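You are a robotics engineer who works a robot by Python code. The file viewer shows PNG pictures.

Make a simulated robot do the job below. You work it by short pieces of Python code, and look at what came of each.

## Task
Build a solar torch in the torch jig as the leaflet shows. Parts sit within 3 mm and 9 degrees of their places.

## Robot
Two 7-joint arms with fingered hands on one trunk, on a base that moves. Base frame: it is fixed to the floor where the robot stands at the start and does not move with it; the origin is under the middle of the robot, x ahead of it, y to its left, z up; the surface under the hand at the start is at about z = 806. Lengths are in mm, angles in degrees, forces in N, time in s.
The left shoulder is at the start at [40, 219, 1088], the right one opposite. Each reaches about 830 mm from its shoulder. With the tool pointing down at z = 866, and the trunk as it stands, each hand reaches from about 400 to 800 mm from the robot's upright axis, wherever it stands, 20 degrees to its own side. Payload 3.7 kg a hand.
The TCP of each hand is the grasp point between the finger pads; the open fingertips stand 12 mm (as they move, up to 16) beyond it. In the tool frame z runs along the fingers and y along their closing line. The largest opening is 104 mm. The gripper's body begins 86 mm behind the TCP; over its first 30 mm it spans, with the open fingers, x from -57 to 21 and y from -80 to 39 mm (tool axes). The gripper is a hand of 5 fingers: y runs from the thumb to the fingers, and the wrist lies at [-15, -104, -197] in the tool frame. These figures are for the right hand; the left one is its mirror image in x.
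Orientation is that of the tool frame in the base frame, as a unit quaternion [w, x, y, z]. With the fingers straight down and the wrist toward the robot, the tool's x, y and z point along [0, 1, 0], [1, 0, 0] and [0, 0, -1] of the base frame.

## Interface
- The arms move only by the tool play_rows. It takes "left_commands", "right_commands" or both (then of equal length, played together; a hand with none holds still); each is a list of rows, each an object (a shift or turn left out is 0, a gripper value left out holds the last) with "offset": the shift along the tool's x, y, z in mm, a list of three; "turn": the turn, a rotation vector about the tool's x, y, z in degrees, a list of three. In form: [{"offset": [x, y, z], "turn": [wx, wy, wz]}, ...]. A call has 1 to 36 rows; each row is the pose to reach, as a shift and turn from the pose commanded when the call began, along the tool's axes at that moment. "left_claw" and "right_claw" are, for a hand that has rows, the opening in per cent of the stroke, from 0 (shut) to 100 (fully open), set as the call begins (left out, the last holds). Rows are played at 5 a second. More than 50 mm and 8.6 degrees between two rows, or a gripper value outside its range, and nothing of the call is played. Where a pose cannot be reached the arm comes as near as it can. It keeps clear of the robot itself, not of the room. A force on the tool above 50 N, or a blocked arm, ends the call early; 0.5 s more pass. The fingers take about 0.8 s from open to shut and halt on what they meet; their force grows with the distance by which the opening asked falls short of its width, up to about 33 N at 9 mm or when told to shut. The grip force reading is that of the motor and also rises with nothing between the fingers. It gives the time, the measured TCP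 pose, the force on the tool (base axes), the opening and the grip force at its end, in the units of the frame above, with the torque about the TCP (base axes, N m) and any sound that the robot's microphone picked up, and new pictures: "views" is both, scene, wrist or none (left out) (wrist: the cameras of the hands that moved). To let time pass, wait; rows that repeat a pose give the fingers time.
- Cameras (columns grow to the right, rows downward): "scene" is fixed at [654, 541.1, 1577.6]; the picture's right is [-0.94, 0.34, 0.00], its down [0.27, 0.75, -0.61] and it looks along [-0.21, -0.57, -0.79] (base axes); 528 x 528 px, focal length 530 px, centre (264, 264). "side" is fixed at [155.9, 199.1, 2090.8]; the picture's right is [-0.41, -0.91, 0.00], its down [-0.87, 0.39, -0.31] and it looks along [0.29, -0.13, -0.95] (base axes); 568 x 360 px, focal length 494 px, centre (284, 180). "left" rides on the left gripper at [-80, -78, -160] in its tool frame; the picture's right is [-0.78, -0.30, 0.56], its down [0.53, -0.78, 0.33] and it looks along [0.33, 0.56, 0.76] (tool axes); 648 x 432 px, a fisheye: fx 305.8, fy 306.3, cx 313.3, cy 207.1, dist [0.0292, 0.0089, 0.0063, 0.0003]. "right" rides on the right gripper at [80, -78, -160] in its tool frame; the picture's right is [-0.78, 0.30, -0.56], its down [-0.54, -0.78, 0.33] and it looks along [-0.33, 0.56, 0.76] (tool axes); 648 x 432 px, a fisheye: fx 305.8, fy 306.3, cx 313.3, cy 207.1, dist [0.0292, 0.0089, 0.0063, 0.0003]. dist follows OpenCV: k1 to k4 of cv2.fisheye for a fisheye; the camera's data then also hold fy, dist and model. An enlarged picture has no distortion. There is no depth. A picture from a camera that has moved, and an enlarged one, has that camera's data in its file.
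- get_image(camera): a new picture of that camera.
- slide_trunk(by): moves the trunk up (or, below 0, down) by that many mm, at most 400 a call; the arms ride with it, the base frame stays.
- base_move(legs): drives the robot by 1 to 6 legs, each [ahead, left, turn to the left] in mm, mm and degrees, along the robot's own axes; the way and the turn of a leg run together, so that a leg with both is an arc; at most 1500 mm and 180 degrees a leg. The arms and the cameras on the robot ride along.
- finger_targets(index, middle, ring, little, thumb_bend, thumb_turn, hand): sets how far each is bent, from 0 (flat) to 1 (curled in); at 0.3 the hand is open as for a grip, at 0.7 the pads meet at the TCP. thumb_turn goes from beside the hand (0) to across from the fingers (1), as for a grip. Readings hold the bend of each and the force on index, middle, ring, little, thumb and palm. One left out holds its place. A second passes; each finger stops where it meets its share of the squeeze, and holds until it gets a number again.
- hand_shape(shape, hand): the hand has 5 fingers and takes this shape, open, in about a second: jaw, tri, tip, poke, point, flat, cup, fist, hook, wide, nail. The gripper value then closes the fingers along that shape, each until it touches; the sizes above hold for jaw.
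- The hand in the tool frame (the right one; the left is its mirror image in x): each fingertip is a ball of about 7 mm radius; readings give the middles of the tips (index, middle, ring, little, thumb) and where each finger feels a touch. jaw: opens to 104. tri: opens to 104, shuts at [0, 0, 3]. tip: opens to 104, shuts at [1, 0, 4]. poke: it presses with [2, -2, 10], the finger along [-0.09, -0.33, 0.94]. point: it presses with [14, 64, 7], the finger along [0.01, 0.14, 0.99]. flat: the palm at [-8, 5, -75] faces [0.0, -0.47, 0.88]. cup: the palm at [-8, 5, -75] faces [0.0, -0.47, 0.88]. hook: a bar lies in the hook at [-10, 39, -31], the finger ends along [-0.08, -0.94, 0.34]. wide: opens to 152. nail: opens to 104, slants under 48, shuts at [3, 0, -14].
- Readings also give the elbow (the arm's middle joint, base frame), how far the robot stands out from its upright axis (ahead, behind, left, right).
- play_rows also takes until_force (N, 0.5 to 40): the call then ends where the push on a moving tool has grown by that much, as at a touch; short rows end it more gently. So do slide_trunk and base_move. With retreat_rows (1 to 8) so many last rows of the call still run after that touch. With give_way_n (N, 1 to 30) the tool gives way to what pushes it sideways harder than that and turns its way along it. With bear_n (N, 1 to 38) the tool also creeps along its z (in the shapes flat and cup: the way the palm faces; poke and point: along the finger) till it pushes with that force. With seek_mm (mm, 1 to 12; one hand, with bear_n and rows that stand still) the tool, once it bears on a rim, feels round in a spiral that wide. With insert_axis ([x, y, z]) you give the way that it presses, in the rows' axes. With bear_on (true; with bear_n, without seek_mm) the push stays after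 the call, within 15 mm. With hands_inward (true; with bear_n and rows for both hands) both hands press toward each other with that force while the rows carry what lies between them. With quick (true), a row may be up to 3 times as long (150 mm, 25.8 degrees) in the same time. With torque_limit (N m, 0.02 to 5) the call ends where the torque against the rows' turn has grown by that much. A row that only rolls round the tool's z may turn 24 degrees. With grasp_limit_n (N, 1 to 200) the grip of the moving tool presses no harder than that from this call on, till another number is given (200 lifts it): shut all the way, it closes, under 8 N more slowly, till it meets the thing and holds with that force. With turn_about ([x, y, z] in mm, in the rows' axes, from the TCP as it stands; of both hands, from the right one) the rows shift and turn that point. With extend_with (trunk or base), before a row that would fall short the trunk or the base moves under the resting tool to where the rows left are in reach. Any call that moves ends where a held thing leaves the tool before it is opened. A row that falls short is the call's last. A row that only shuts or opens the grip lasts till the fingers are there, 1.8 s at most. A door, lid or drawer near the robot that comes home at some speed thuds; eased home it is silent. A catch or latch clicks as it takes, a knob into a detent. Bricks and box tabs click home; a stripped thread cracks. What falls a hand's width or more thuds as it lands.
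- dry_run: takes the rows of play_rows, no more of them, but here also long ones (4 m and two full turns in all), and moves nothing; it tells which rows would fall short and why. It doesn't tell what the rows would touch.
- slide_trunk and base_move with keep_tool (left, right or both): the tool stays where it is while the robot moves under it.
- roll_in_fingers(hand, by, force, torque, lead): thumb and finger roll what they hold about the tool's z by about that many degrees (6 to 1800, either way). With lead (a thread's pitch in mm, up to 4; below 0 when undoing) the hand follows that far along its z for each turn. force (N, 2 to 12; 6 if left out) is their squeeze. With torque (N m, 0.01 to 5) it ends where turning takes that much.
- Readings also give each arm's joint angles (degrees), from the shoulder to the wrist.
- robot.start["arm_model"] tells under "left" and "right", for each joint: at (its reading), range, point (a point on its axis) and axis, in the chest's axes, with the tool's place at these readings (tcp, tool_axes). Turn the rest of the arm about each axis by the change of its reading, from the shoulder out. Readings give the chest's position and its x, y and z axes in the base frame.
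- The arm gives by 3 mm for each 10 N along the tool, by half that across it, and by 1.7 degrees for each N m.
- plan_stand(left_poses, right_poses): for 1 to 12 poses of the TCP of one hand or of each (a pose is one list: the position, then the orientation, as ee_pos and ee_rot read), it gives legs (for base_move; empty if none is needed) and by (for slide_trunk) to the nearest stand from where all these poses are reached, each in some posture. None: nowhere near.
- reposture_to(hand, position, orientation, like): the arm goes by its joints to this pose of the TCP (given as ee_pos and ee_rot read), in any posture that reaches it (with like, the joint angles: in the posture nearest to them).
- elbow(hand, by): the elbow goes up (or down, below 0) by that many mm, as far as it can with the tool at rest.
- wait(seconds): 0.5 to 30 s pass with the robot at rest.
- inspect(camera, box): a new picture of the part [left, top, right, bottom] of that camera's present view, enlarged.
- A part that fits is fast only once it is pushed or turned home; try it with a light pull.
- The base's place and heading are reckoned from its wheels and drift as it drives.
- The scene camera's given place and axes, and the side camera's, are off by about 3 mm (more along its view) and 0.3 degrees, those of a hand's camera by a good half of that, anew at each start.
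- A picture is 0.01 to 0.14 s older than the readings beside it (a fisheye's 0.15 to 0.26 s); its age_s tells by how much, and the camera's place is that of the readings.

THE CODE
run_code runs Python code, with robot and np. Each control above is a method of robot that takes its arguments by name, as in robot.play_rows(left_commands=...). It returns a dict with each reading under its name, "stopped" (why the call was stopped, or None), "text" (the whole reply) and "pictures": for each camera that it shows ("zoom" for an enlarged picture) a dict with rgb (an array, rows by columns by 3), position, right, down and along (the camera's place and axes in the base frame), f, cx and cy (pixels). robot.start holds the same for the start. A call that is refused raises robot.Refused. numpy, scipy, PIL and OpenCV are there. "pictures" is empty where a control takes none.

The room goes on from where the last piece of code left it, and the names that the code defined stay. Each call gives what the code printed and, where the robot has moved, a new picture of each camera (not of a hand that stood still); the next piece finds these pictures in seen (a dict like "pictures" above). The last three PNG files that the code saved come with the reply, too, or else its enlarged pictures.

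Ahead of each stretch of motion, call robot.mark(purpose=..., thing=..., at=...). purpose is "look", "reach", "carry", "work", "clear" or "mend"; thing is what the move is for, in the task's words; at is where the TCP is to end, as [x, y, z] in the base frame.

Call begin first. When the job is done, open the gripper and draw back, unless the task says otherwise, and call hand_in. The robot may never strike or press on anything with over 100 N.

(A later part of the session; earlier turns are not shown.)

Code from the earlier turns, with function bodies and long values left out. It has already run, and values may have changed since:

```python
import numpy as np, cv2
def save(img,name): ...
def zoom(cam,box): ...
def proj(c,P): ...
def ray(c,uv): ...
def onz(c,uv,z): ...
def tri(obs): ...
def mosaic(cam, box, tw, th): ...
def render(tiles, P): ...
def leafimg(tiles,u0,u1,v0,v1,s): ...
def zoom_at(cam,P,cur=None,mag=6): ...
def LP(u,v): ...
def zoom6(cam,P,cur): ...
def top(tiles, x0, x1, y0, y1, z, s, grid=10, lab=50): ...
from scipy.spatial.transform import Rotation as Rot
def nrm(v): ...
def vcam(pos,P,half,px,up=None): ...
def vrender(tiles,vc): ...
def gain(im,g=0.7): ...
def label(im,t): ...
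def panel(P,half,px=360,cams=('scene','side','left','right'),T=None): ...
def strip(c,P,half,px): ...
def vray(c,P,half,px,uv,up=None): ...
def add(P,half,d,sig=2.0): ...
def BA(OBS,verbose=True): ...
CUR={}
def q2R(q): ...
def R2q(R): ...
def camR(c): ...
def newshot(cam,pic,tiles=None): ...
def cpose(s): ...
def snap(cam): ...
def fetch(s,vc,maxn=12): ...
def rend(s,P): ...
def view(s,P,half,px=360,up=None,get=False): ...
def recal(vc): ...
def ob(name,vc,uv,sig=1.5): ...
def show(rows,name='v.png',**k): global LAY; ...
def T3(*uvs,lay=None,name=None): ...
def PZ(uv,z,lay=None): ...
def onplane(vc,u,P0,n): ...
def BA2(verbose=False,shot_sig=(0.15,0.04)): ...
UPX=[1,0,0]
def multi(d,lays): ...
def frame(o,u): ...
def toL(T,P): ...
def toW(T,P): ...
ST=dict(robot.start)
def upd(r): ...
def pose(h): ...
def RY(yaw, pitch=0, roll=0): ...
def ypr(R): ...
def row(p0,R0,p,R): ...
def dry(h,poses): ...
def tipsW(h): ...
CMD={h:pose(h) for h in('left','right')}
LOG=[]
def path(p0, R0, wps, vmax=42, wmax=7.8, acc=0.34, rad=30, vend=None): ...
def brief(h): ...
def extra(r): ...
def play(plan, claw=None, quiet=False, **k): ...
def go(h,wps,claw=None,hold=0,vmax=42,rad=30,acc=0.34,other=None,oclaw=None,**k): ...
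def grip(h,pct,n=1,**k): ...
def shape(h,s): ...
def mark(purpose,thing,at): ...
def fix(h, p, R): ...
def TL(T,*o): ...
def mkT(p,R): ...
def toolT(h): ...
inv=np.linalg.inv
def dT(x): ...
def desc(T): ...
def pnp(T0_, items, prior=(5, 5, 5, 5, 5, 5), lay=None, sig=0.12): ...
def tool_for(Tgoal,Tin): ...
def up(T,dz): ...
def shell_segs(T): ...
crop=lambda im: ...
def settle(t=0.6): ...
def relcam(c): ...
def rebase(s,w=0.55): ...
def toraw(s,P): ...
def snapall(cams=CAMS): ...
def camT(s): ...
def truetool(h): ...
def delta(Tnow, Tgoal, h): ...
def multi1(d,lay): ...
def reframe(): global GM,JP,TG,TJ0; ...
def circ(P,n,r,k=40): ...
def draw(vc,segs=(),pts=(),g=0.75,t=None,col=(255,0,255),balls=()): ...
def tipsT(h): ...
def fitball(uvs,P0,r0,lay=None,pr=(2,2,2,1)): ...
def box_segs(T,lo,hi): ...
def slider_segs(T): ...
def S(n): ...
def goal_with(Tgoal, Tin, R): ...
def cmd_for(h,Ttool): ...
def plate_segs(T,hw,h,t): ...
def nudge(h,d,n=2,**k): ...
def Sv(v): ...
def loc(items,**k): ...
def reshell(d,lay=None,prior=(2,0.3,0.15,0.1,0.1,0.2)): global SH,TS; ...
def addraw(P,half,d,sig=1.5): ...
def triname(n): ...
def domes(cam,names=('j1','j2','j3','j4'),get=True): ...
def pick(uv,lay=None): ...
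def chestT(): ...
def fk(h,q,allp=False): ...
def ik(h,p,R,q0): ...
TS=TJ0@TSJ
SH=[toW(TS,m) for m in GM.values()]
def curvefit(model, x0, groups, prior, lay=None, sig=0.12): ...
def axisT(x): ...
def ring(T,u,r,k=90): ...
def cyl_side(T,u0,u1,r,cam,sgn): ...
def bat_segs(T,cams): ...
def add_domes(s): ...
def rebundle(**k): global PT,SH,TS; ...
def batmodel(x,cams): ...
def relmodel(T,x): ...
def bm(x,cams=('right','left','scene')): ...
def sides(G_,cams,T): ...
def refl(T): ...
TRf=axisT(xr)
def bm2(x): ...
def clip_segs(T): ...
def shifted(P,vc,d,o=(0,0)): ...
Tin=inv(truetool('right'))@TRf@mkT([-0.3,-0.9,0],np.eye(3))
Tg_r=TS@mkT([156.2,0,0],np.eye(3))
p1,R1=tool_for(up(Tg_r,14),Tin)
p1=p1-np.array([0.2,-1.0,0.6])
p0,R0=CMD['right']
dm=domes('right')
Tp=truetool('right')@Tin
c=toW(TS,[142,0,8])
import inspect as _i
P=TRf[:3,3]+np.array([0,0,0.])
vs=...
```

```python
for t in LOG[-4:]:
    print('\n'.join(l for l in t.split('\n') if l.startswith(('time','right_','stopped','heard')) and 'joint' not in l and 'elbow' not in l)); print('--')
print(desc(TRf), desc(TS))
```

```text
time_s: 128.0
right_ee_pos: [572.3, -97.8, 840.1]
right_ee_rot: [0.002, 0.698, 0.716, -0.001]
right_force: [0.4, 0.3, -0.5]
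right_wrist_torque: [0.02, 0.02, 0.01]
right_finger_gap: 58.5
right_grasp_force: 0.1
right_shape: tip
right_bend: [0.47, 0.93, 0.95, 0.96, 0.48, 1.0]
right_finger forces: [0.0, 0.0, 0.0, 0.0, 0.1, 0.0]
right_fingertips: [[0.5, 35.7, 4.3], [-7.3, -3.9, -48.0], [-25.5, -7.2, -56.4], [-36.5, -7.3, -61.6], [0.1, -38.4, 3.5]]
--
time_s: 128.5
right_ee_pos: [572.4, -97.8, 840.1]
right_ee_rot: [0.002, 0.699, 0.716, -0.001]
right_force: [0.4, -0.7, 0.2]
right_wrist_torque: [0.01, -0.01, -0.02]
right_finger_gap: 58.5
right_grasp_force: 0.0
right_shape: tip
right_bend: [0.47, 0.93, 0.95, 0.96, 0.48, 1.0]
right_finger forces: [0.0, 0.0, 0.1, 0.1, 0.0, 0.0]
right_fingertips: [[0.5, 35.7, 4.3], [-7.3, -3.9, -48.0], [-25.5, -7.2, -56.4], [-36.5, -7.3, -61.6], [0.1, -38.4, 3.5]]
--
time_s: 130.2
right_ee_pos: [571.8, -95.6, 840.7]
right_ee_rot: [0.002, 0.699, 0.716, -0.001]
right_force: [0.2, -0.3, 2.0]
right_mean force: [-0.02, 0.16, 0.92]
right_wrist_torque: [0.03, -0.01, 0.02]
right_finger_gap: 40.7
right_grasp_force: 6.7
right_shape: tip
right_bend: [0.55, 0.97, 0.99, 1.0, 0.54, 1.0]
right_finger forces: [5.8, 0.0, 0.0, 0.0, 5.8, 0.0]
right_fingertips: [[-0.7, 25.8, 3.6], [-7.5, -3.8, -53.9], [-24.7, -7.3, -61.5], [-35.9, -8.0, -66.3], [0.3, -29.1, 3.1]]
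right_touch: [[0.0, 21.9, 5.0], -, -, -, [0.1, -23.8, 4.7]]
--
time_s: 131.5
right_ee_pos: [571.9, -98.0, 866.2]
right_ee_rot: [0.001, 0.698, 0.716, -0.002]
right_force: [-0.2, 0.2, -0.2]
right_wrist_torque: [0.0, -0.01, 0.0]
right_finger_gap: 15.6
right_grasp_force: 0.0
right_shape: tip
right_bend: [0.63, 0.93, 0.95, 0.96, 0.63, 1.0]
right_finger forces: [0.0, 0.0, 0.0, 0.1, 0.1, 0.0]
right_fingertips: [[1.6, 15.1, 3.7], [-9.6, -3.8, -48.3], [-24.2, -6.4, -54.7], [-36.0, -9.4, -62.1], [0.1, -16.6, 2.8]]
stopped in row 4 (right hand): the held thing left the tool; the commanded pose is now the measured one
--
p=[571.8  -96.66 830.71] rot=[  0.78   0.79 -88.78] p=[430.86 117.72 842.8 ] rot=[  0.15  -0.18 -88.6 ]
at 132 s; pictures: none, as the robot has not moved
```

```python
import ast
def parse(t):
    d={}
    for l in t.split('\n'):
        if ':' in l:
            k,v=l.split(':',1); d[k.strip()]=v.strip()
    return d
for t in LOG:
    d=parse(t)
    for h in('left','right'):
        if h+'_touch' in d:
            ft=ast.literal_eval(d[h+'_fingertips'])
            print(d['time_s'],h[0],d[h+'_shape'],'gap',d[h+'_finger_gap'],'ff',d[h+'_finger forces'],'i',ft[0],'t',ft[4],'touch',d[h+'_touch'])
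```

```text
7.0 l tri gap 35.1 ff [5.1, 4.4, 0.0, 0.1, 9.5, 0.1] i [-9.3, 23.8, 3.5] t [0.6, -27.0, 3.3] touch [[-8.9, 20.2, 4.1], [8.1, 19.9, 4.2], -, -, [0.4, -22.0, 3.2]]
10.3 l tri gap 34.1 ff [7.8, 6.6, 0.0, 0.0, 14.4, 0.0] i [-9.3, 23.8, 3.5] t [0.6, -27.0, 3.3] touch [[-8.7, 18.8, 4.2], [9.5, 18.7, 3.1], -, -, [0.6, -21.6, 3.1]]
12.8 l tri gap 34.1 ff [8.0, 6.7, 0.0, 0.0, 14.6, 0.0] i [-9.3, 23.8, 3.5] t [0.6, -27.0, 3.3] touch [[-8.4, 19.0, 3.7], [8.1, 19.8, 4.0], -, -, [0.1, -22.3, 2.5]]
22.3 l tip gap 0.2 ff [2.5, 0.0, 0.0, 0.1, 3.0, 0.0] i [-0.9, 9.7, 5.3] t [0.3, -9.8, 4.2] touch [[-0.9, 7.4, 6.9], -, -, -, [-0.6, -4.7, 6.1]]
25.7 l tip gap 0.2 ff [5.8, 0.0, 0.0, 0.0, 6.0, 0.1] i [-0.9, 9.7, 5.3] t [0.5, -8.0, 4.6] touch [[-0.6, 5.4, 4.5], -, -, -, [1.1, -2.8, 4.9]]
27.8 l tip gap 0.2 ff [7.0, 0.0, 0.0, 0.1, 6.4, 0.0] i [-0.9, 9.7, 5.3] t [0.5, -8.0, 4.6] touch [[-0.1, 6.2, 5.3], -, -, -, [-0.3, -3.2, 3.7]]
29.3 l tip gap 12.1 ff [0.3, 0.0, 0.0, 0.0, 0.4, 0.0] i [0.1, 14.9, 5.3] t [0.3, -16.1, 3.4] touch [[-3.2, 16.1, 13.0], -, -, -, [-3.3, -18.8, 13.5]]
36.1 l tip gap 0.0 ff [9.3, 0.0, 0.1, 0.1, 8.4, 0.0] i [-1.2, 3.1, 4.6] t [0.1, -7.9, 3.1] touch [[-1.4, -1.4, 3.7], -, -, -, [0.0, -3.4, 3.9]]
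39.3 l tip gap 0.0 ff [7.9, 0.0, 0.0, 0.0, 8.0, 0.0] i [-1.6, 3.4, 3.6] t [-0.2, -6.7, 3.6] touch [[-0.5, -1.2, 3.7], -, -, -, [-0.7, -1.3, 4.7]]
40.6 l tip gap 0.0 ff [7.7, 0.0, 0.0, 0.1, 7.9, 0.0] i [-1.6, 3.4, 3.6] t [-0.2, -6.7, 3.6] touch [[-1.0, -1.3, 3.7], -, -, -, [-1.0, -2.2, 4.1]]
41.9 l tip gap 0.0 ff [8.4, 0.0, 0.0, 0.0, 8.2, 0.1] i [-1.6, 3.4, 3.6] t [-0.2, -6.7, 3.6] touch [[-0.2, -0.9, 4.8], -, -, -, [-1.2, -1.5, 4.4]]
44.9 l tip gap 0.0 ff [8.5, 0.1, 0.0, 0.1, 8.4, 0.0] i [-1.6, 3.4, 3.6] t [-0.2, -6.7, 3.6] touch [[-1.1, -0.1, 3.8], -, -, -, [-1.2, -1.5, 3.7]]
50.7 l tip gap 0.1 ff [2.6, 0.1, 0.0, 0.1, 2.4, 0.0] i [-2.0, 4.2, 5.0] t [-0.2, -8.1, 2.8] touch [[-1.7, -1.2, 4.5], -, -, -, [0.4, -2.0, 2.8]]
53.9 l tip gap 0.1 ff [5.2, 0.0, 0.0, 0.1, 5.1, 0.0] i [-2.0, 4.2, 5.0] t [-1.2, -8.1, 3.1] touch [[-1.4, -0.7, 4.3], -, -, -, [-1.2, -2.4, 3.8]]
54.7 l tip gap 0.1 ff [4.7, 0.1, 0.0, 0.0, 4.5, 0.0] i [-2.0, 4.2, 5.0] t [-1.2, -8.1, 3.1] touch [[-1.6, -1.1, 4.3], -, -, -, [-0.8, -1.5, 3.8]]
57.5 l tip gap 0.1 ff [4.8, 0.1, 0.0, 0.0, 4.5, 0.0] i [-2.0, 4.2, 5.0] t [-1.2, -8.1, 3.1] touch [[-0.7, -1.9, 4.0], -, -, -, [-0.5, -2.8, 4.5]]
59.9 l tip gap 0.1 ff [5.2, 0.1, 0.0, 0.0, 5.4, 0.0] i [-1.9, 2.5, 3.9] t [0.2, -8.3, 2.7] touch [[-1.1, -0.5, 2.2], -, -, -, [-0.9, -2.4, 4.0]]
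61.6 l tip gap 9.2 ff [0.0, 0.0, 0.1, 0.1, 2.3, 0.0] i [-1.3, 7.9, 3.7] t [0.2, -11.0, 1.3] touch [-, -, -, -, [-3.0, -16.0, 9.2]]
75.4 r tip gap 8.9 ff [8.0, 0.0, 0.0, 0.0, 7.1, 0.0] i [0.5, 10.7, 3.7] t [-0.9, -14.6, 3.3] touch [[0.9, 7.4, 4.7], -, -, -, [-6.6, -15.1, 10.6]]
79.0 r tip gap 7.6 ff [7.0, 0.0, 0.0, 0.0, 6.7, 0.1] i [0.5, 10.7, 3.7] t [-0.1, -13.1, 2.8] touch [[-0.3, 7.6, 5.5], -, -, -, [-5.3, -15.4, 11.8]]
80.7 r tip gap 7.6 ff [7.0, 0.0, 0.1, 0.0, 6.7, 0.1] i [0.5, 10.7, 3.7] t [-0.1, -13.1, 2.8] touch [[1.1, 6.6, 5.2], -, -, -, [-3.9, -15.1, 10.7]]
82.1 r tip gap 9.8 ff [8.5, 0.0, 0.1, 0.0, 6.9, 0.0] i [1.6, 9.9, 2.3] t [-0.8, -13.4, 2.8] touch [[1.0, 4.5, 5.3], -, -, -, [-5.8, -15.4, 9.9]]
84.2 r tip gap 7.3 ff [7.7, 0.0, 0.0, 0.0, 7.1, 0.0] i [1.4, 11.2, 4.7] t [0.6, -13.5, 4.2] touch [[1.2, 6.6, 3.8], -, -, -, [-3.9, -15.9, 11.3]]
85.9 r tip gap 7.3 ff [7.7, 0.0, 0.1, 0.1, 6.9, 0.1] i [1.4, 11.2, 4.7] t [0.6, -13.5, 4.2] touch [[1.2, 7.7, 5.0], -, -, -, [-4.8, -14.8, 10.5]]
86.4 r tip gap 7.3 ff [7.7, 0.0, 0.1, 0.0, 6.8, 0.1] i [1.4, 11.2, 4.7] t [0.6, -13.5, 4.2] touch [[1.0, 6.9, 4.9], -, -, -, [-4.3, -15.3, 11.3]]
89.3 r tip gap 7.3 ff [7.9, 0.1, 0.0, 0.0, 6.9, 0.0] i [1.4, 11.2, 4.7] t [0.6, -13.9, 2.8] touch [[0.9, 7.0, 5.0], -, -, -, [-5.2, -14.1, 11.3]]
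97.8 r tip gap 14.3 ff [7.4, 0.0, 0.0, 0.0, 7.8, 0.0] i [1.0, 14.1, 4.0] t [0.3, -14.0, 2.3] touch [[0.6, 8.1, 4.7], -, -, -, [-0.7, -8.1, 3.7]]
102.5 r tip gap 14.4 ff [7.5, 0.1, 0.0, 0.1, 7.7, 0.1] i [1.0, 14.1, 4.0] t [1.9, -12.3, 2.5] touch [[0.1, 9.0, 5.3], -, -, -, [1.9, -7.7, 4.7]]
105.4 r tip gap 13.1 ff [4.5, 0.1, 0.1, 0.0, 4.4, 0.0] i [0.2, 13.8, 3.7] t [-0.2, -14.4, 2.7] touch [[0.2, 8.3, 6.0], -, -, -, [1.2, -8.5, 4.5]]
107.7 r tip gap 13.0 ff [4.8, 0.1, 0.0, 0.0, 5.6, 0.1] i [1.0, 14.3, 4.1] t [-0.2, -14.4, 2.7] touch [[1.9, 10.8, 6.3], -, -, -, [2.3, -11.4, 6.0]]
115.5 l tip gap 23.4 ff [6.2, 0.1, 0.0, 0.0, 6.2, 0.0] i [-0.6, 17.9, 2.7] t [-0.5, -16.7, 3.5] touch [[-1.0, 12.2, 2.9], -, -, -, [0.0, -11.1, 3.1]]
120.1 l tip gap 21.4 ff [6.3, 0.1, 0.0, 0.0, 6.3, 0.0] i [-0.6, 17.9, 2.7] t [-0.8, -16.0, 3.6] touch [[-0.9, 12.3, 3.1], -, -, -, [-0.8, -11.0, 3.0]]
122.7 l tip gap 22.4 ff [6.8, 0.1, 0.0, 0.0, 9.3, 0.0] i [-0.6, 17.9, 2.7] t [-0.1, -15.6, 3.2] touch [[-1.6, 13.2, 3.2], -, -, -, [1.3, -12.8, 5.0]]
130.2 r tip gap 40.7 ff [5.8, 0.0, 0.0, 0.0, 5.8, 0.0] i [-0.7, 25.8, 3.6] t [0.3, -29.1, 3.1] touch [[0.0, 21.9, 5.0], -, -, -, [0.1, -23.8, 4.7]]
at 132 s; pictures: none, as the robot has not moved
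```

```python
P=TRf[:3,3]+np.array([0,6,0.])
vr=view('right',P,33,900,np.array([0,0,1.]),get=True); vs_=view('scene',P,33,700,UPX,get=True)
layA=show([[vr,vs_]],'a.png',g=0.7)
```

```text
at 132 s; pictures: a.png
```

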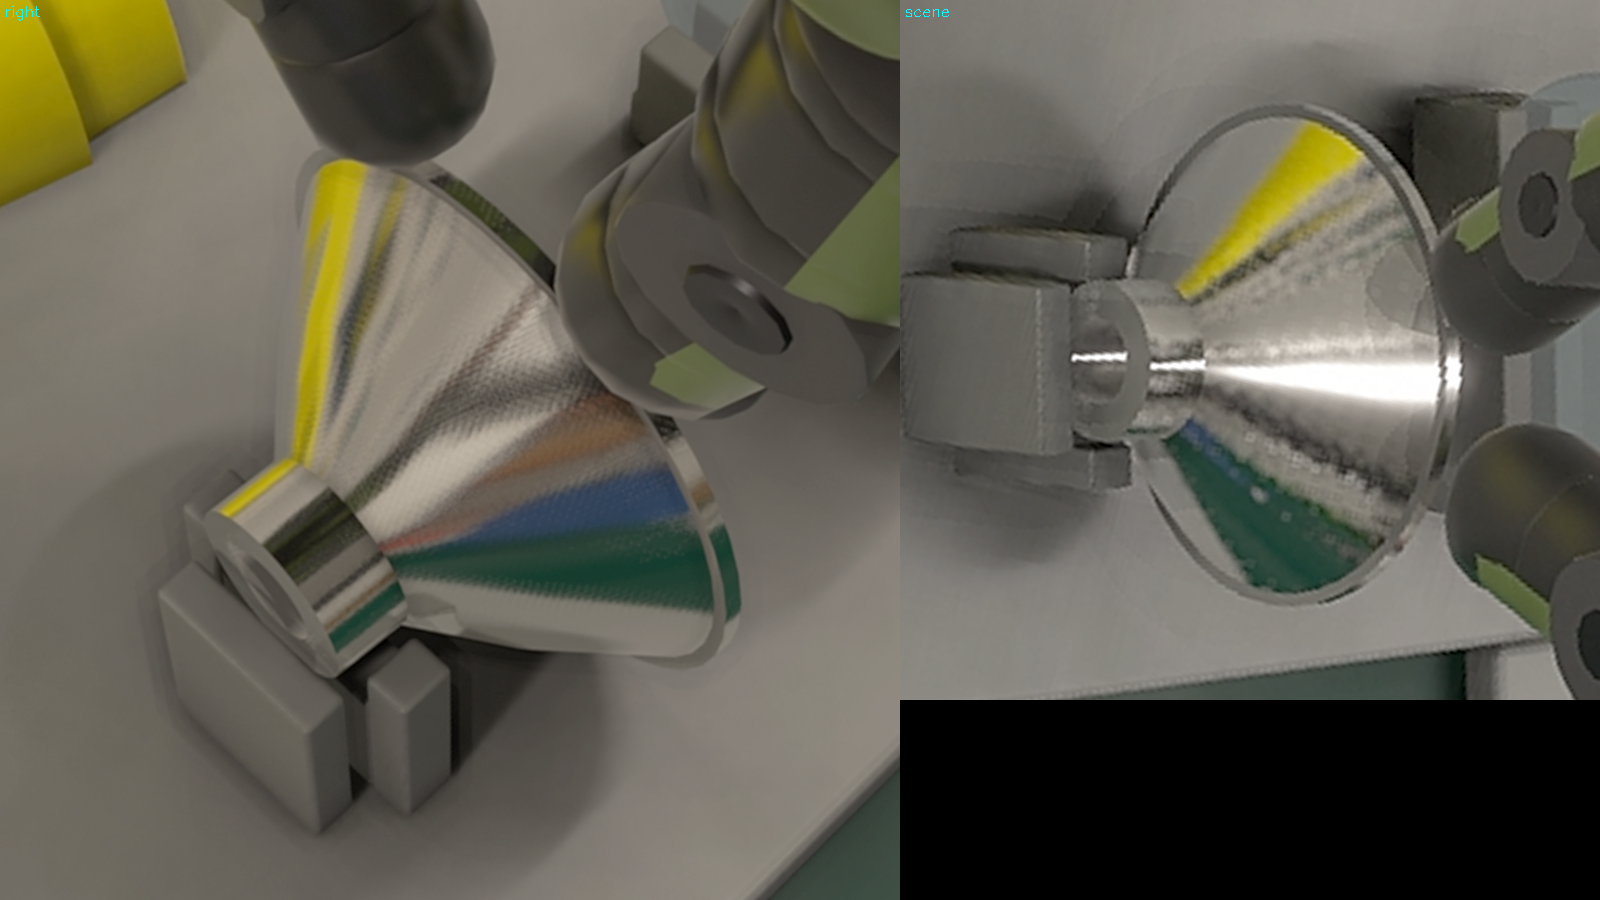

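```python
Gs=[[(1400,175),(1430,232),(1461,370),(1440,490),(1400,556),(1350,592)],[(1128,262),(1150,197),(1190,138),(1240,108),(1150,508),(1200,569),(1250,598)],[],[(1100,282),(1135,305),(1148,360),(1135,418),(1110,436)],[(1183,300),(1204,360),(1192,412)]]
Gr=[[(445,172),(500,211),(552,264),(700,478),(724,527),(740,600)],[(297,200),(303,178),(315,160),(434,184),(490,227),(550,290),(700,530),(720,590),(720,640),(700,664),(680,669)],[],[(205,522),(220,513),(260,538),(300,588),(329,640),(335,676),(215,555),(250,610),(300,662)],[(295,461),(345,503),(383,548),(403,595)]]
x0=np.r_[TRf[:3,3],-88.8,0]
xs=curvefit(lambda x:refl(axisT(x)),x0,Gs,(2,2,0.15,3,0.5),lay=layA)
xr=curvefit(lambda x:refl(axisT(x)),x0,Gr,(3,3,3,3,1),lay=layA)
print('true tool (shot frame)',desc(truetool('right')),pose('right')[0])
Trel=inv(truetool('right'))@axisT(xr); print(desc(Trel))
tw=tipsT('right'); print(tw[[0,4]])
vr2=view('right',P+np.array([0,0,12]),45,800,np.array([0,0,1.]),get=True); vs2=view('scene',P+np.array([0,-10,22]),45,800,UPX,get=True)
layB=show([[vr2,vs2]],'a.png',g=0.6,segs=refl(axisT(xr)),balls=[(tw[0],6.7),(tw[4],8)])
```

```text
fit [571.14 -95.71 830.72 -91.62   1.16] sd [0.06 0.14 0.15 0.18 0.19] res [ 0.49  0.55 -0.1  -0.34 -0.27  0.02  0.21  0.04 -0.24 -0.19 -0.34 -0.04  0.06 -0.22 -0.12  0.23  0.02  0.08 -0.   -0.13 -0.17]
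fit [572.16 -97.72 828.07 -91.9    0.87] sd [0.17 0.13 0.46 0.18 0.33] res [ 0.1  -0.02  0.16  0.2  -0.07 -0.2   0.03  0.14  0.07 -0.1  -0.1   0.07  0.25  0.01 -0.08  0.13  0.24 -0.3  -0.05 -0.17 -0.02  0.06 -0.35 -0.25 -0.23 -0.2
 -0.2  -0.08 -0.29 -0.12]
true tool (shot frame) p=[571.55 -97.11 866.81] rot=[125.66 128.74  -0.25] [571.9 -98.  866.2]
p=[-0.5   0.63 38.74] rot=[   5.13 -178.88    0.1 ]
[[586.6  -95.16 863.1 ]
 [554.95 -97.42 864.03]]
at 132 s; pictures: a.png
```

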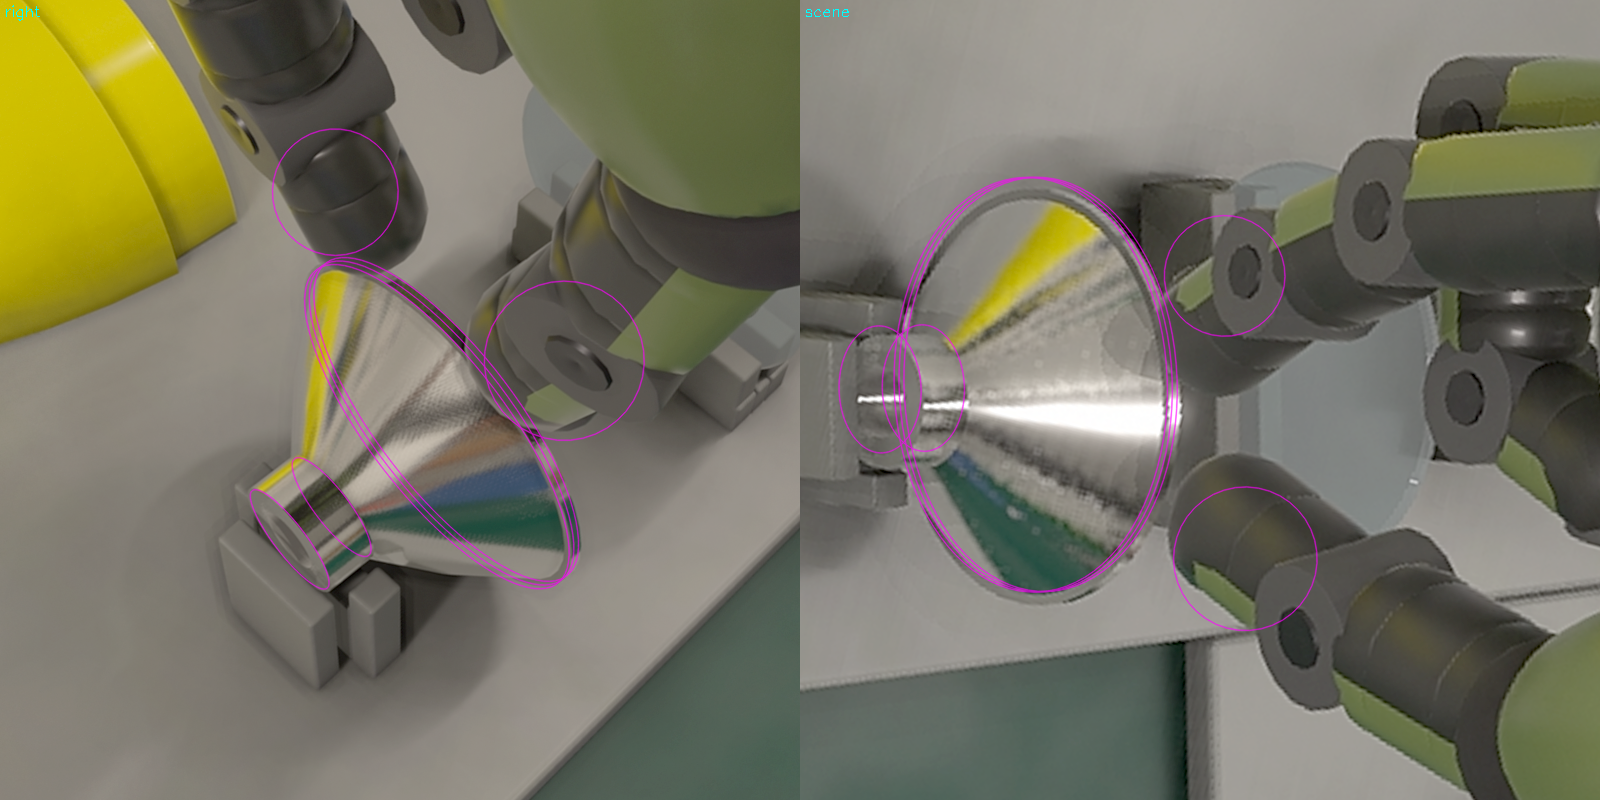

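```python
TRf=axisT([571.15,-96.3,830.7,-91.7,0.5])
p0,R0=CMD['right']; d=np.array([0.4,1.5,-32.5])
mark('mend','reflector',p0+d)
Rg=RY(-2.3)
fr=[0.01,0.06,0.25,0.53,0.8,0.95,1,1,1]
rv=Rot.from_matrix(Rg@R0.T).as_rotvec()
rows=[(p0+np.array([d[0]*min(1,(i+1)/3),d[1]*min(1,(i+1)/3),d[2]*f]),Rot.from_rotvec(rv*min(1,(i+1)/3)).as_matrix()@R0) for i,f in enumerate(fr)]
r=play({'right':rows},{'right':54})
print(ST['right_fingertips'])
snapall()
P=TRf[:3,3]+np.array([0,2,4.]); tw=tipsT('right'); print(tw[[0,4]],desc(truetool('right')))
vr=view('right',P,45,800,np.array([0,0,1.]),get=True); vs_=view('scene',P,45,800,UPX,get=True)
layA=show([[vr,vs_]],'a.png',g=0.6,segs=refl(TRf),balls=[(tw[0],6.7),(tw[4],8)])
show([[vr,view('side',P,45,800,UPX,get=True)]],'b.png',g=0.6)
```

```text
right p=[571.7 -96.3 835.4] ypr=[-2.43 -0.16  0.17] F=[-0.3 -0.4  0. ] gap=57.3 grip=0.0 ff=[0.0, 0.1, 0.1, 0.0, 0.1, 0.0] err [-0.6  0.2  1.7]
  t 133.8 stopped: None | left_mean force: [0.24, 0.13, -0.14] | right_mean force: [-0.04, 0.32, -0.05] | right joints allow a turn about the tool's z of: [110.0, -130.0]
[[0.0, 34.9, 4.6], [-8.4, -2.8, -46.9], [-24.2, -6.4, -54.7], [-36.0, -9.4, -62.1], [-0.1, -35.7, 3.0]]
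[[606.91 -97.08 830.85]
 [536.36 -94.21 832.3 ]] p=[572.03 -95.63 835.38] rot=[-129.88 -124.51   -0.4 ]
at 134 s; pictures: scene, right, side, a.png, b.png
```

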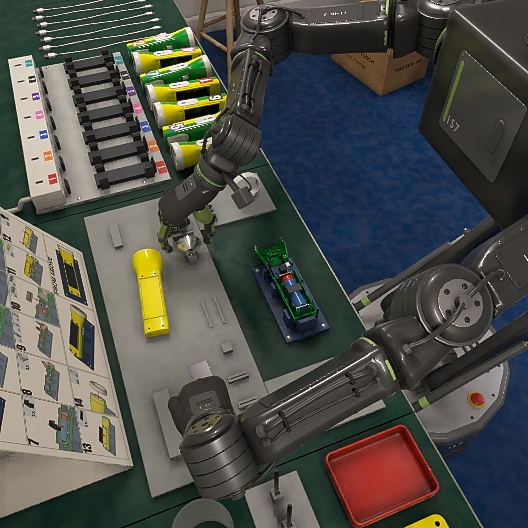

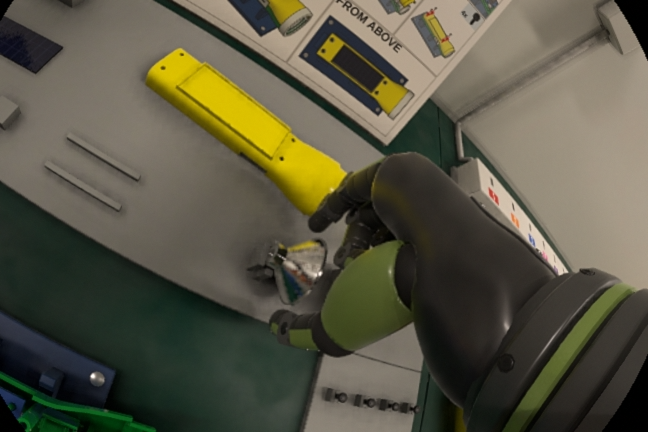

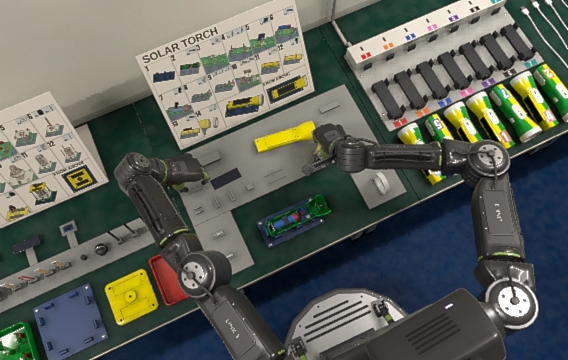

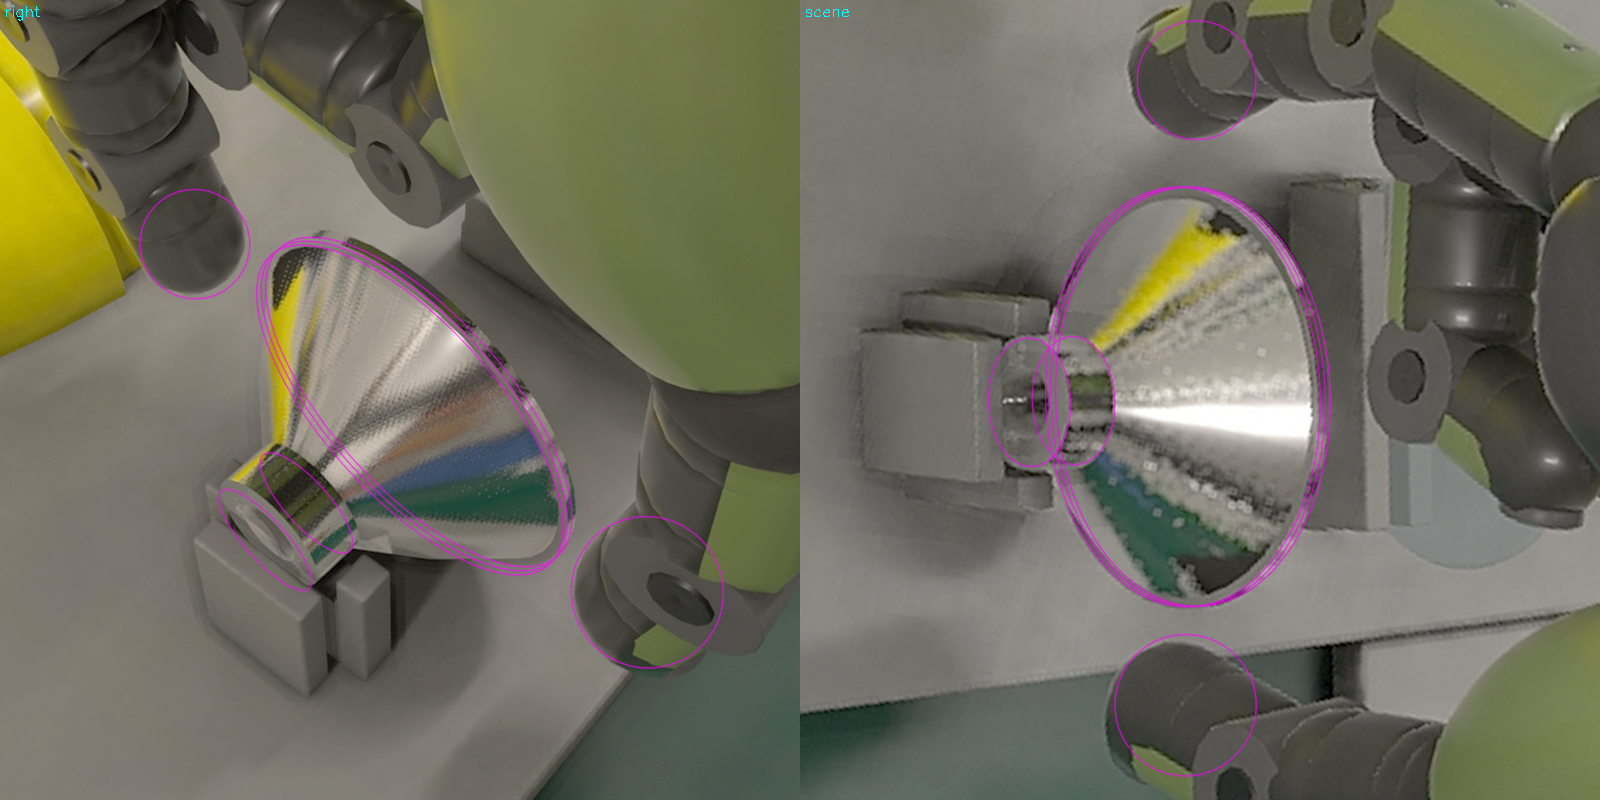

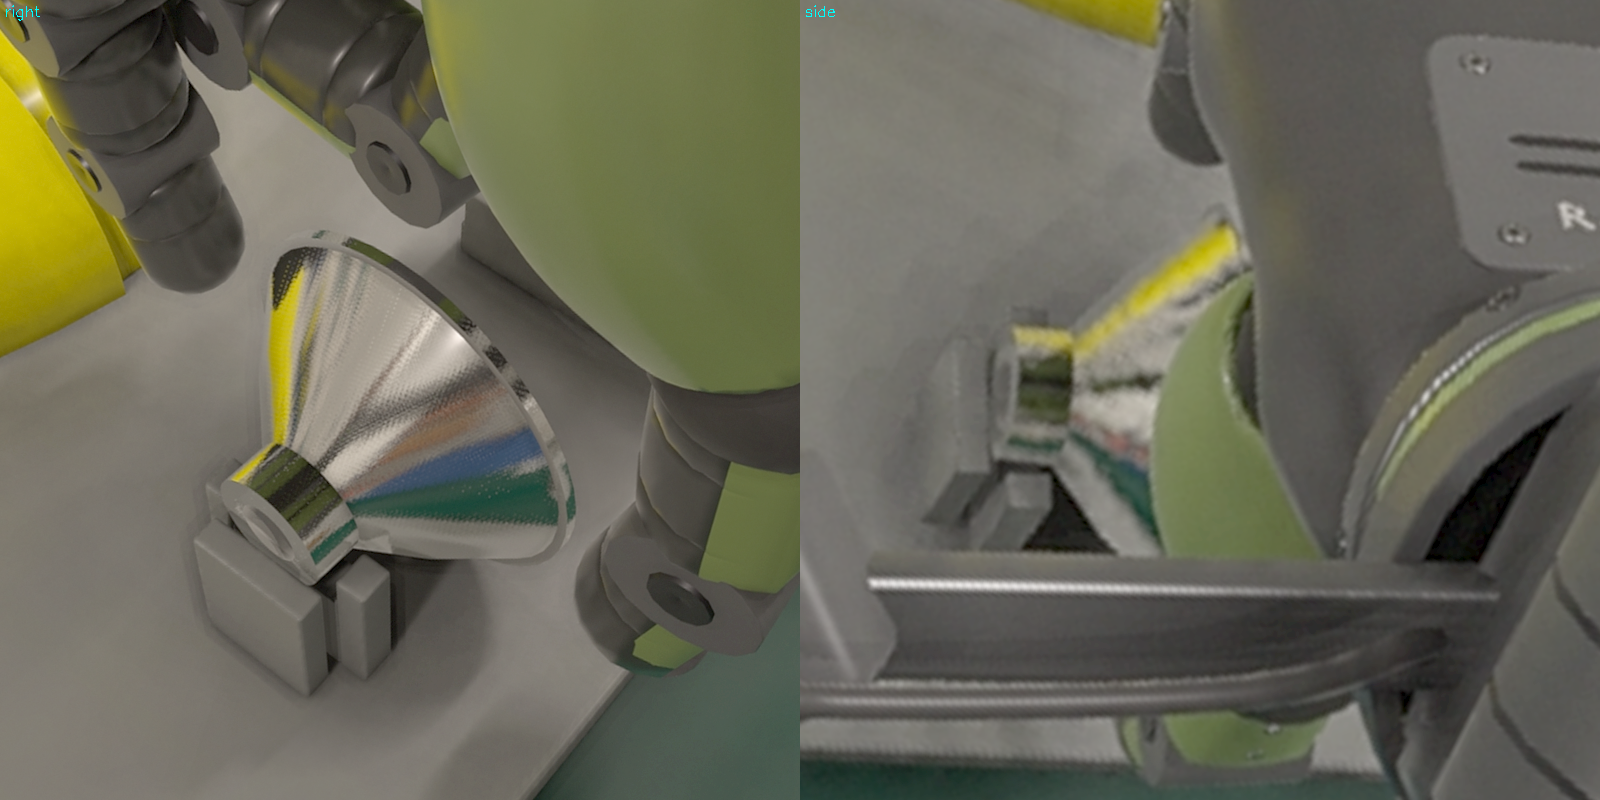

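```python
P=TRf[:3,3]+np.array([0,6,2.])
vr=view('right',P,30,900,np.array([0,0,1.]),get=True); vs_=view('scene',P+np.array([0,-4,0]),46,900,UPX,get=True)
layA=show([[vr,vs_]],'a.png',g=0.6)
```

```text
at 134 s; pictures: a.png
```

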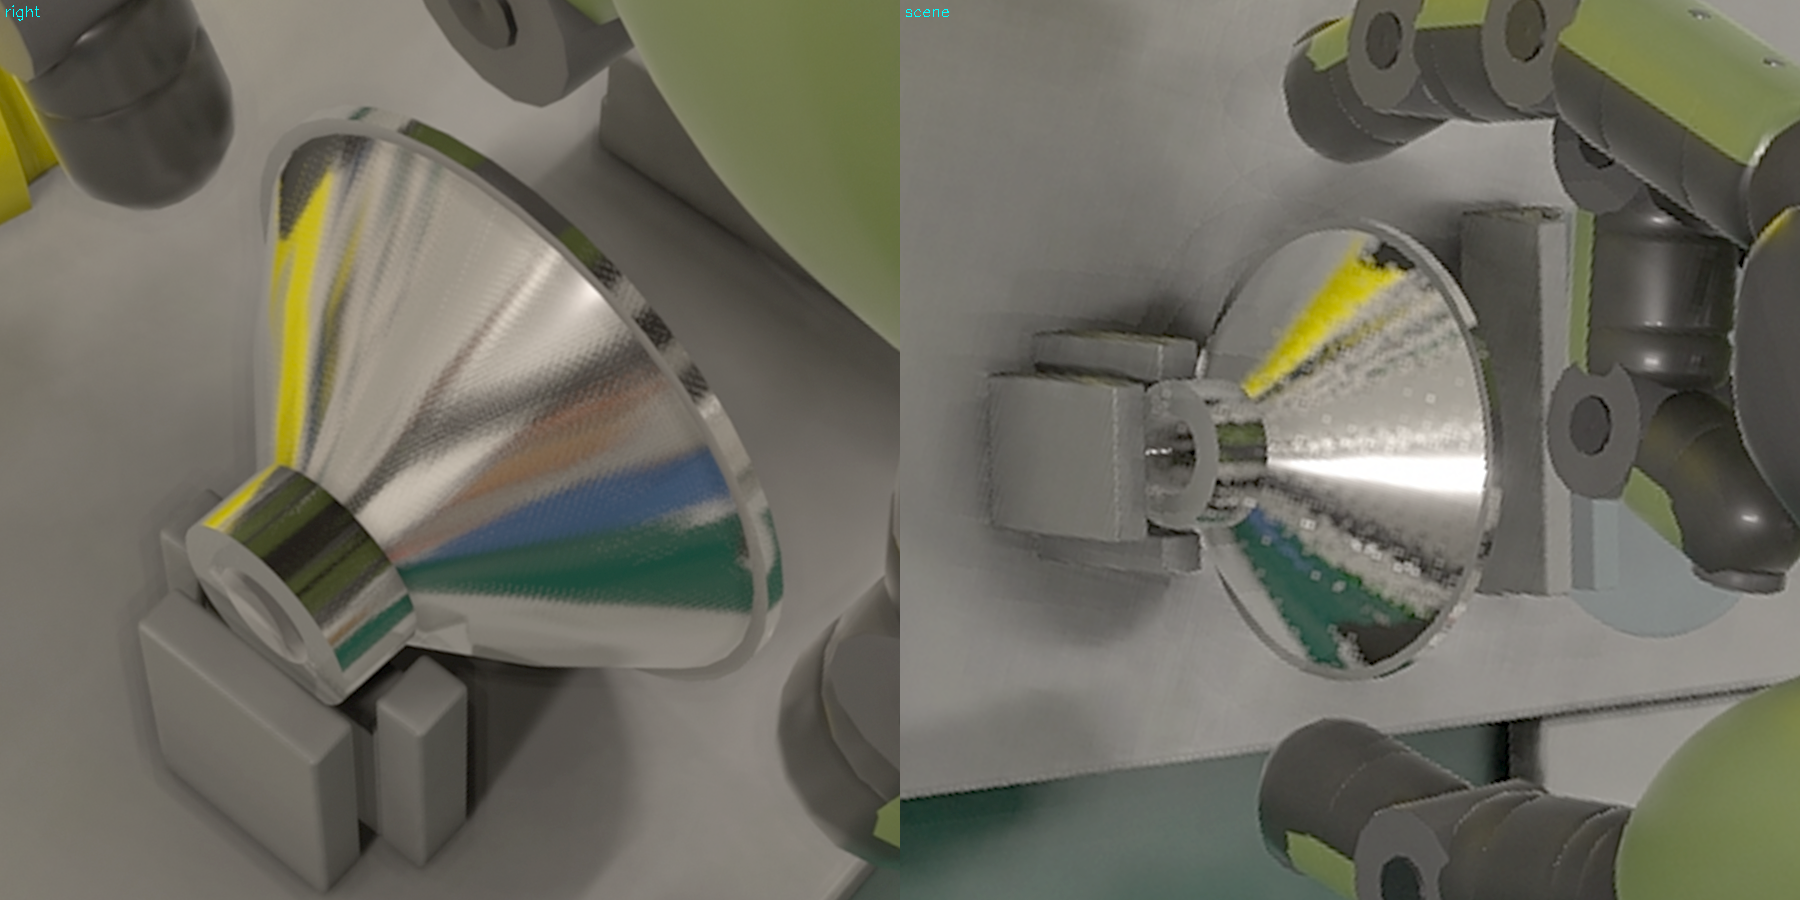

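```python
def sil(c,r,cam):
    p=cpose(CUR[cam])[0]; d=nrm(c-p); a=nrm(np.cross(d,[0,0,1.])); b=np.cross(d,a); t=np.linspace(0,2*np.pi,90)
    return c+r*(np.cos(t)[:,None]*a+np.sin(t)[:,None]*b)
Gr=[[(420,122),(480,157),(560,215),(610,262),(680,350),(740,440),(772,510),(783,570),(775,620)],[(262,190),(268,155),(290,127),(320,117),(405,133),(470,170),(560,240),(640,325),(700,410),(748,510),(767,590),(760,645),(735,675),(700,680)],[(187,550),(200,526),(240,540),(290,585),(330,645),(345,688),(333,705),(300,692),(230,630),(197,585)],[(280,465),(340,500),(385,555),(410,600)],[(233,125),(222,168),(190,198),(145,210),(100,200),(65,172)],[(780,720),(790,665),(830,615),(790,780)]]
Gs=[[(1420,245),(1468,310),(1500,430),(1485,570),(1440,645)],[(1200,360),(1240,275),(1300,228),(1225,595),(1280,655),(1345,681)],[(1180,381),(1210,410),(1219,455),(1208,505),(1180,529)],[(1267,450),(1255,400),(1255,505)],[(1285,85),(1292,125),(1320,155),(1345,162),(1295,50)],[(1260,800),(1268,760),(1295,730),(1330,718),(1270,850)]]
def mdl(x):
    T=axisT(x[:5]); o=x[5:8]; R_,L,Ln,rn=x[14:18]
    c=[ring(T,0,R_),ring(T,-1.5,R_),ring(T,-L,rn),ring(T,-Ln,rn)]
    return [a+o for a in c]+[sil(x[8:11]+o,x[18],'right'),sil(x[11:14]+o,x[19],'right')]+c+[sil(x[8:11],x[18],'scene'),sil(x[11:14],x[19],'scene')]
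tw=tipsT('right')
x0=np.r_[TRf[:3,3],-91.7,0.5,0,0,0,tw[0],tw[4],23.7,23.7,17.3,7.15,6.5,7.8]
x=curvefit(mdl,x0,Gr+Gs,[1,1,0.2,2,1,0.6,0.6,0.6]+[1.2]*6+[0.3,0.6,0.6,0.2,0.4,0.4],lay=layA)
T=axisT(x[:5]); print('balls in reflector frame',toL(T,x[8:11]),toL(T,x[11:14]))
Tt=truetool('right'); Tt[:3,3]-=x[5:8]; print('tool',desc(Tt),'balls in tool',toL(Tt,x[8:11]),toL(Tt,x[11:14]))
print('reading balls in refl frame',toL(T,toW(Tt,np.array(ST['right_fingertips'])[[0,4]])))
save(np.zeros((8,8,3),np.uint8),'v.png')
```

```text
fit [570.95 -96.04 830.65 -91.85   0.1    0.37  -1.09   0.56 607.46 -95.99 830.84 534.86 -93.82 832.59  23.71  23.68  17.29   7.53   6.92   9.  ] sd [0.06 0.17 0.19 0.13 0.17 0.17 0.22 0.37 0.13 0.22 0.3  0.15 0.28 0.32 0.05 0.08 0.09 0.06 0.14 0.17] res [ 0.07  0.27  0.15  0.09  0.24  0.01 -0.17 -0.07  0.16  0.2   0.01 -0.15 -0.13 -0.11 -0.   -0.05 -0.09 -0.07  0.02 -0.   -0.09 -0.16  0.19  0.06  0.18 -0.09
 -0.14  0.02  0.04  0.01  0.06 -0.1  -0.22  0.06 -0.11  0.03  0.02  0.2  -0.09 -0.06  0.01  0.05  0.02  0.09 -0.11 -0.04  0.03 -0.06  0.18  0.21 -0.18 -0.26
 -0.17 -0.02  0.2  -0.19  0.29  0.04 -0.09 -0.11  0.02 -0.01 -0.01  0.09 -0.21  0.06  0.14  0.12 -0.08 -0.08 -0.32  0.2  -0.11 -0.1   0.15 -0.14]
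balls in reflector frame [-1.22 36.49  0.18] [ -1.06 -36.14   1.94]
tool p=[571.65 -94.53 834.82] rot=[-129.88 -124.51   -0.4 ] balls in tool [ 0.04 35.83  4.06] [ -0.85 -36.8    2.14]
reading balls in refl frame [[ -1.2   35.56  -0.36]
 [ -1.79 -35.04   1.09]]
at 134 s; pictures: v.png
```

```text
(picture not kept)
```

```python
TRf=axisT(x[:5])
def refl(T): return [ring(T,0,23.7),ring(T,-1.5,23.7),ring(T,-0.75,23.7),ring(T,-23.7,7.5),ring(T,-17.3,7.5)]
p0,R0=CMD['right']; p1=p0+np.array([0,-0.45,-1.1])
mark('mend','reflector',p1)
r=play({'right':[(p1,R0)]*6},{'right':0},grasp_limit_n=4)
print(ST['right_fingertips'])
snapall(['scene','right'])
P=TRf[:3,3]+np.array([0,4,2.])
vr=view('right',P,38,800,np.array([0,0,1.]),get=True); vs_=view('scene',P+np.array([0,-2,0]),42,800,UPX,get=True)
layA=show([[vr,vs_]],'a.png',g=0.6,segs=refl(TRf))
```

```text
right p=[572.8 -95.1 833.9] ypr=[-2.43 -0.16  0.17] F=[ 0.7 -0.1 -0.4] gap=31.8 grip=0.1 ff=[0.0, 0.0, 0.0, 0.0, 0.1, 0.0] err [0.5  1.85 1.3 ]
  t 135.5 stopped: None | left_mean force: [0.09, -0.08, 0.05] | right_mean force: [0.09, 0.33, 0.05] | right joints allow a turn about the tool's z of: [110.0, -120.0]
[[0.1, 22.5, 4.0], [-8.9, -3.7, -49.3], [-24.6, -6.9, -58.2], [-35.1, -8.4, -64.3], [1.3, -19.5, 2.0]]
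at 136 s; pictures: scene, right, side, a.png
```

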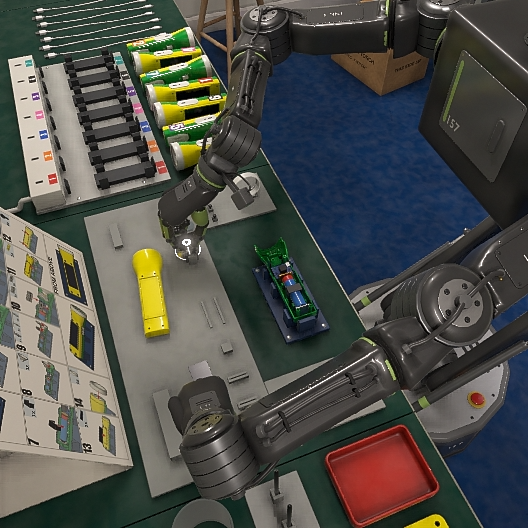

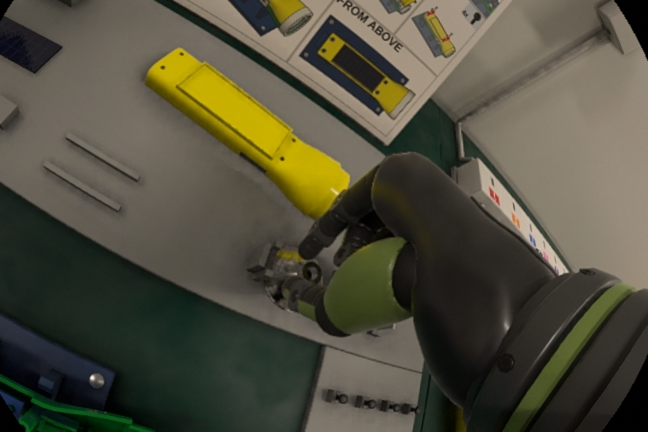

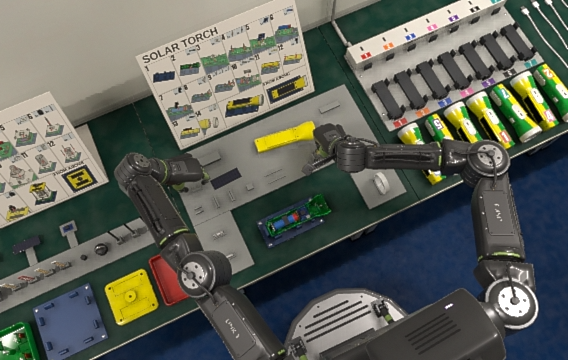

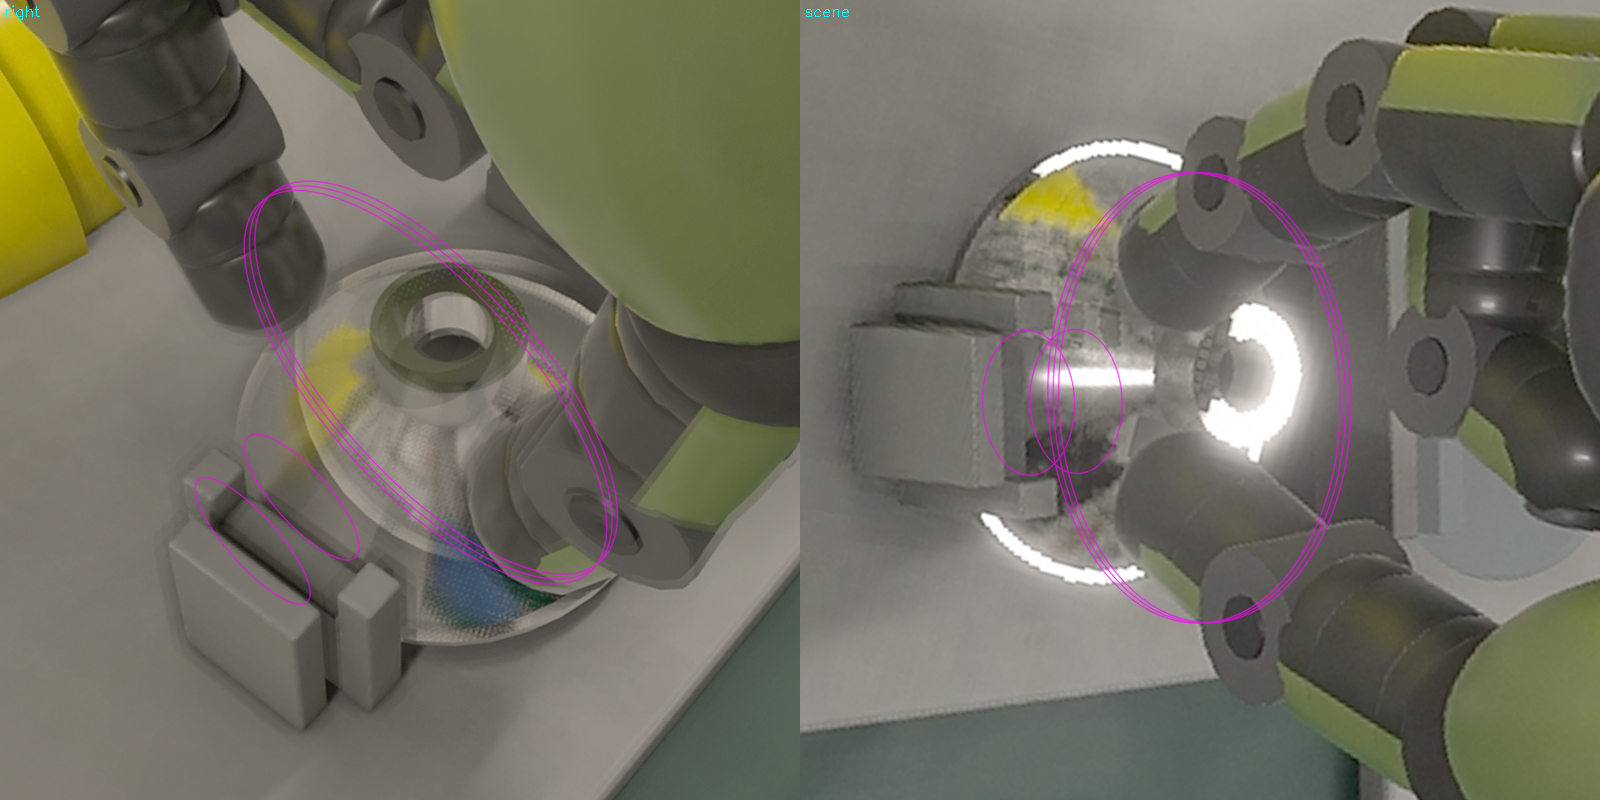

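```python
snapall()
P=np.array([571,-104,820.])
vs=[view('right',P,50,600,np.array([0,0,1.]),get=True),view('scene',P,50,600,UPX,get=True),view('side',P,50,600,UPX,get=True)]
layA=show([vs],'a.png',g=0.6)
r=upd(robot.dry_run(right_commands=[dict(offset=[0,0,-1],turn=[0,0,0])])); print(r['text'][:600])
```

```text
every row is in reach
right fingertips at the last pose, as now bent (base frame): [[584.0, -95.0, 830.0], [567.0, -104.0, 881.0], [564.0, -120.0, 890.0], [562.0, -131.0, 896.0], [559.0, -95.0, 831.0]]
at 136 s; pictures: scene, side, a.png
```

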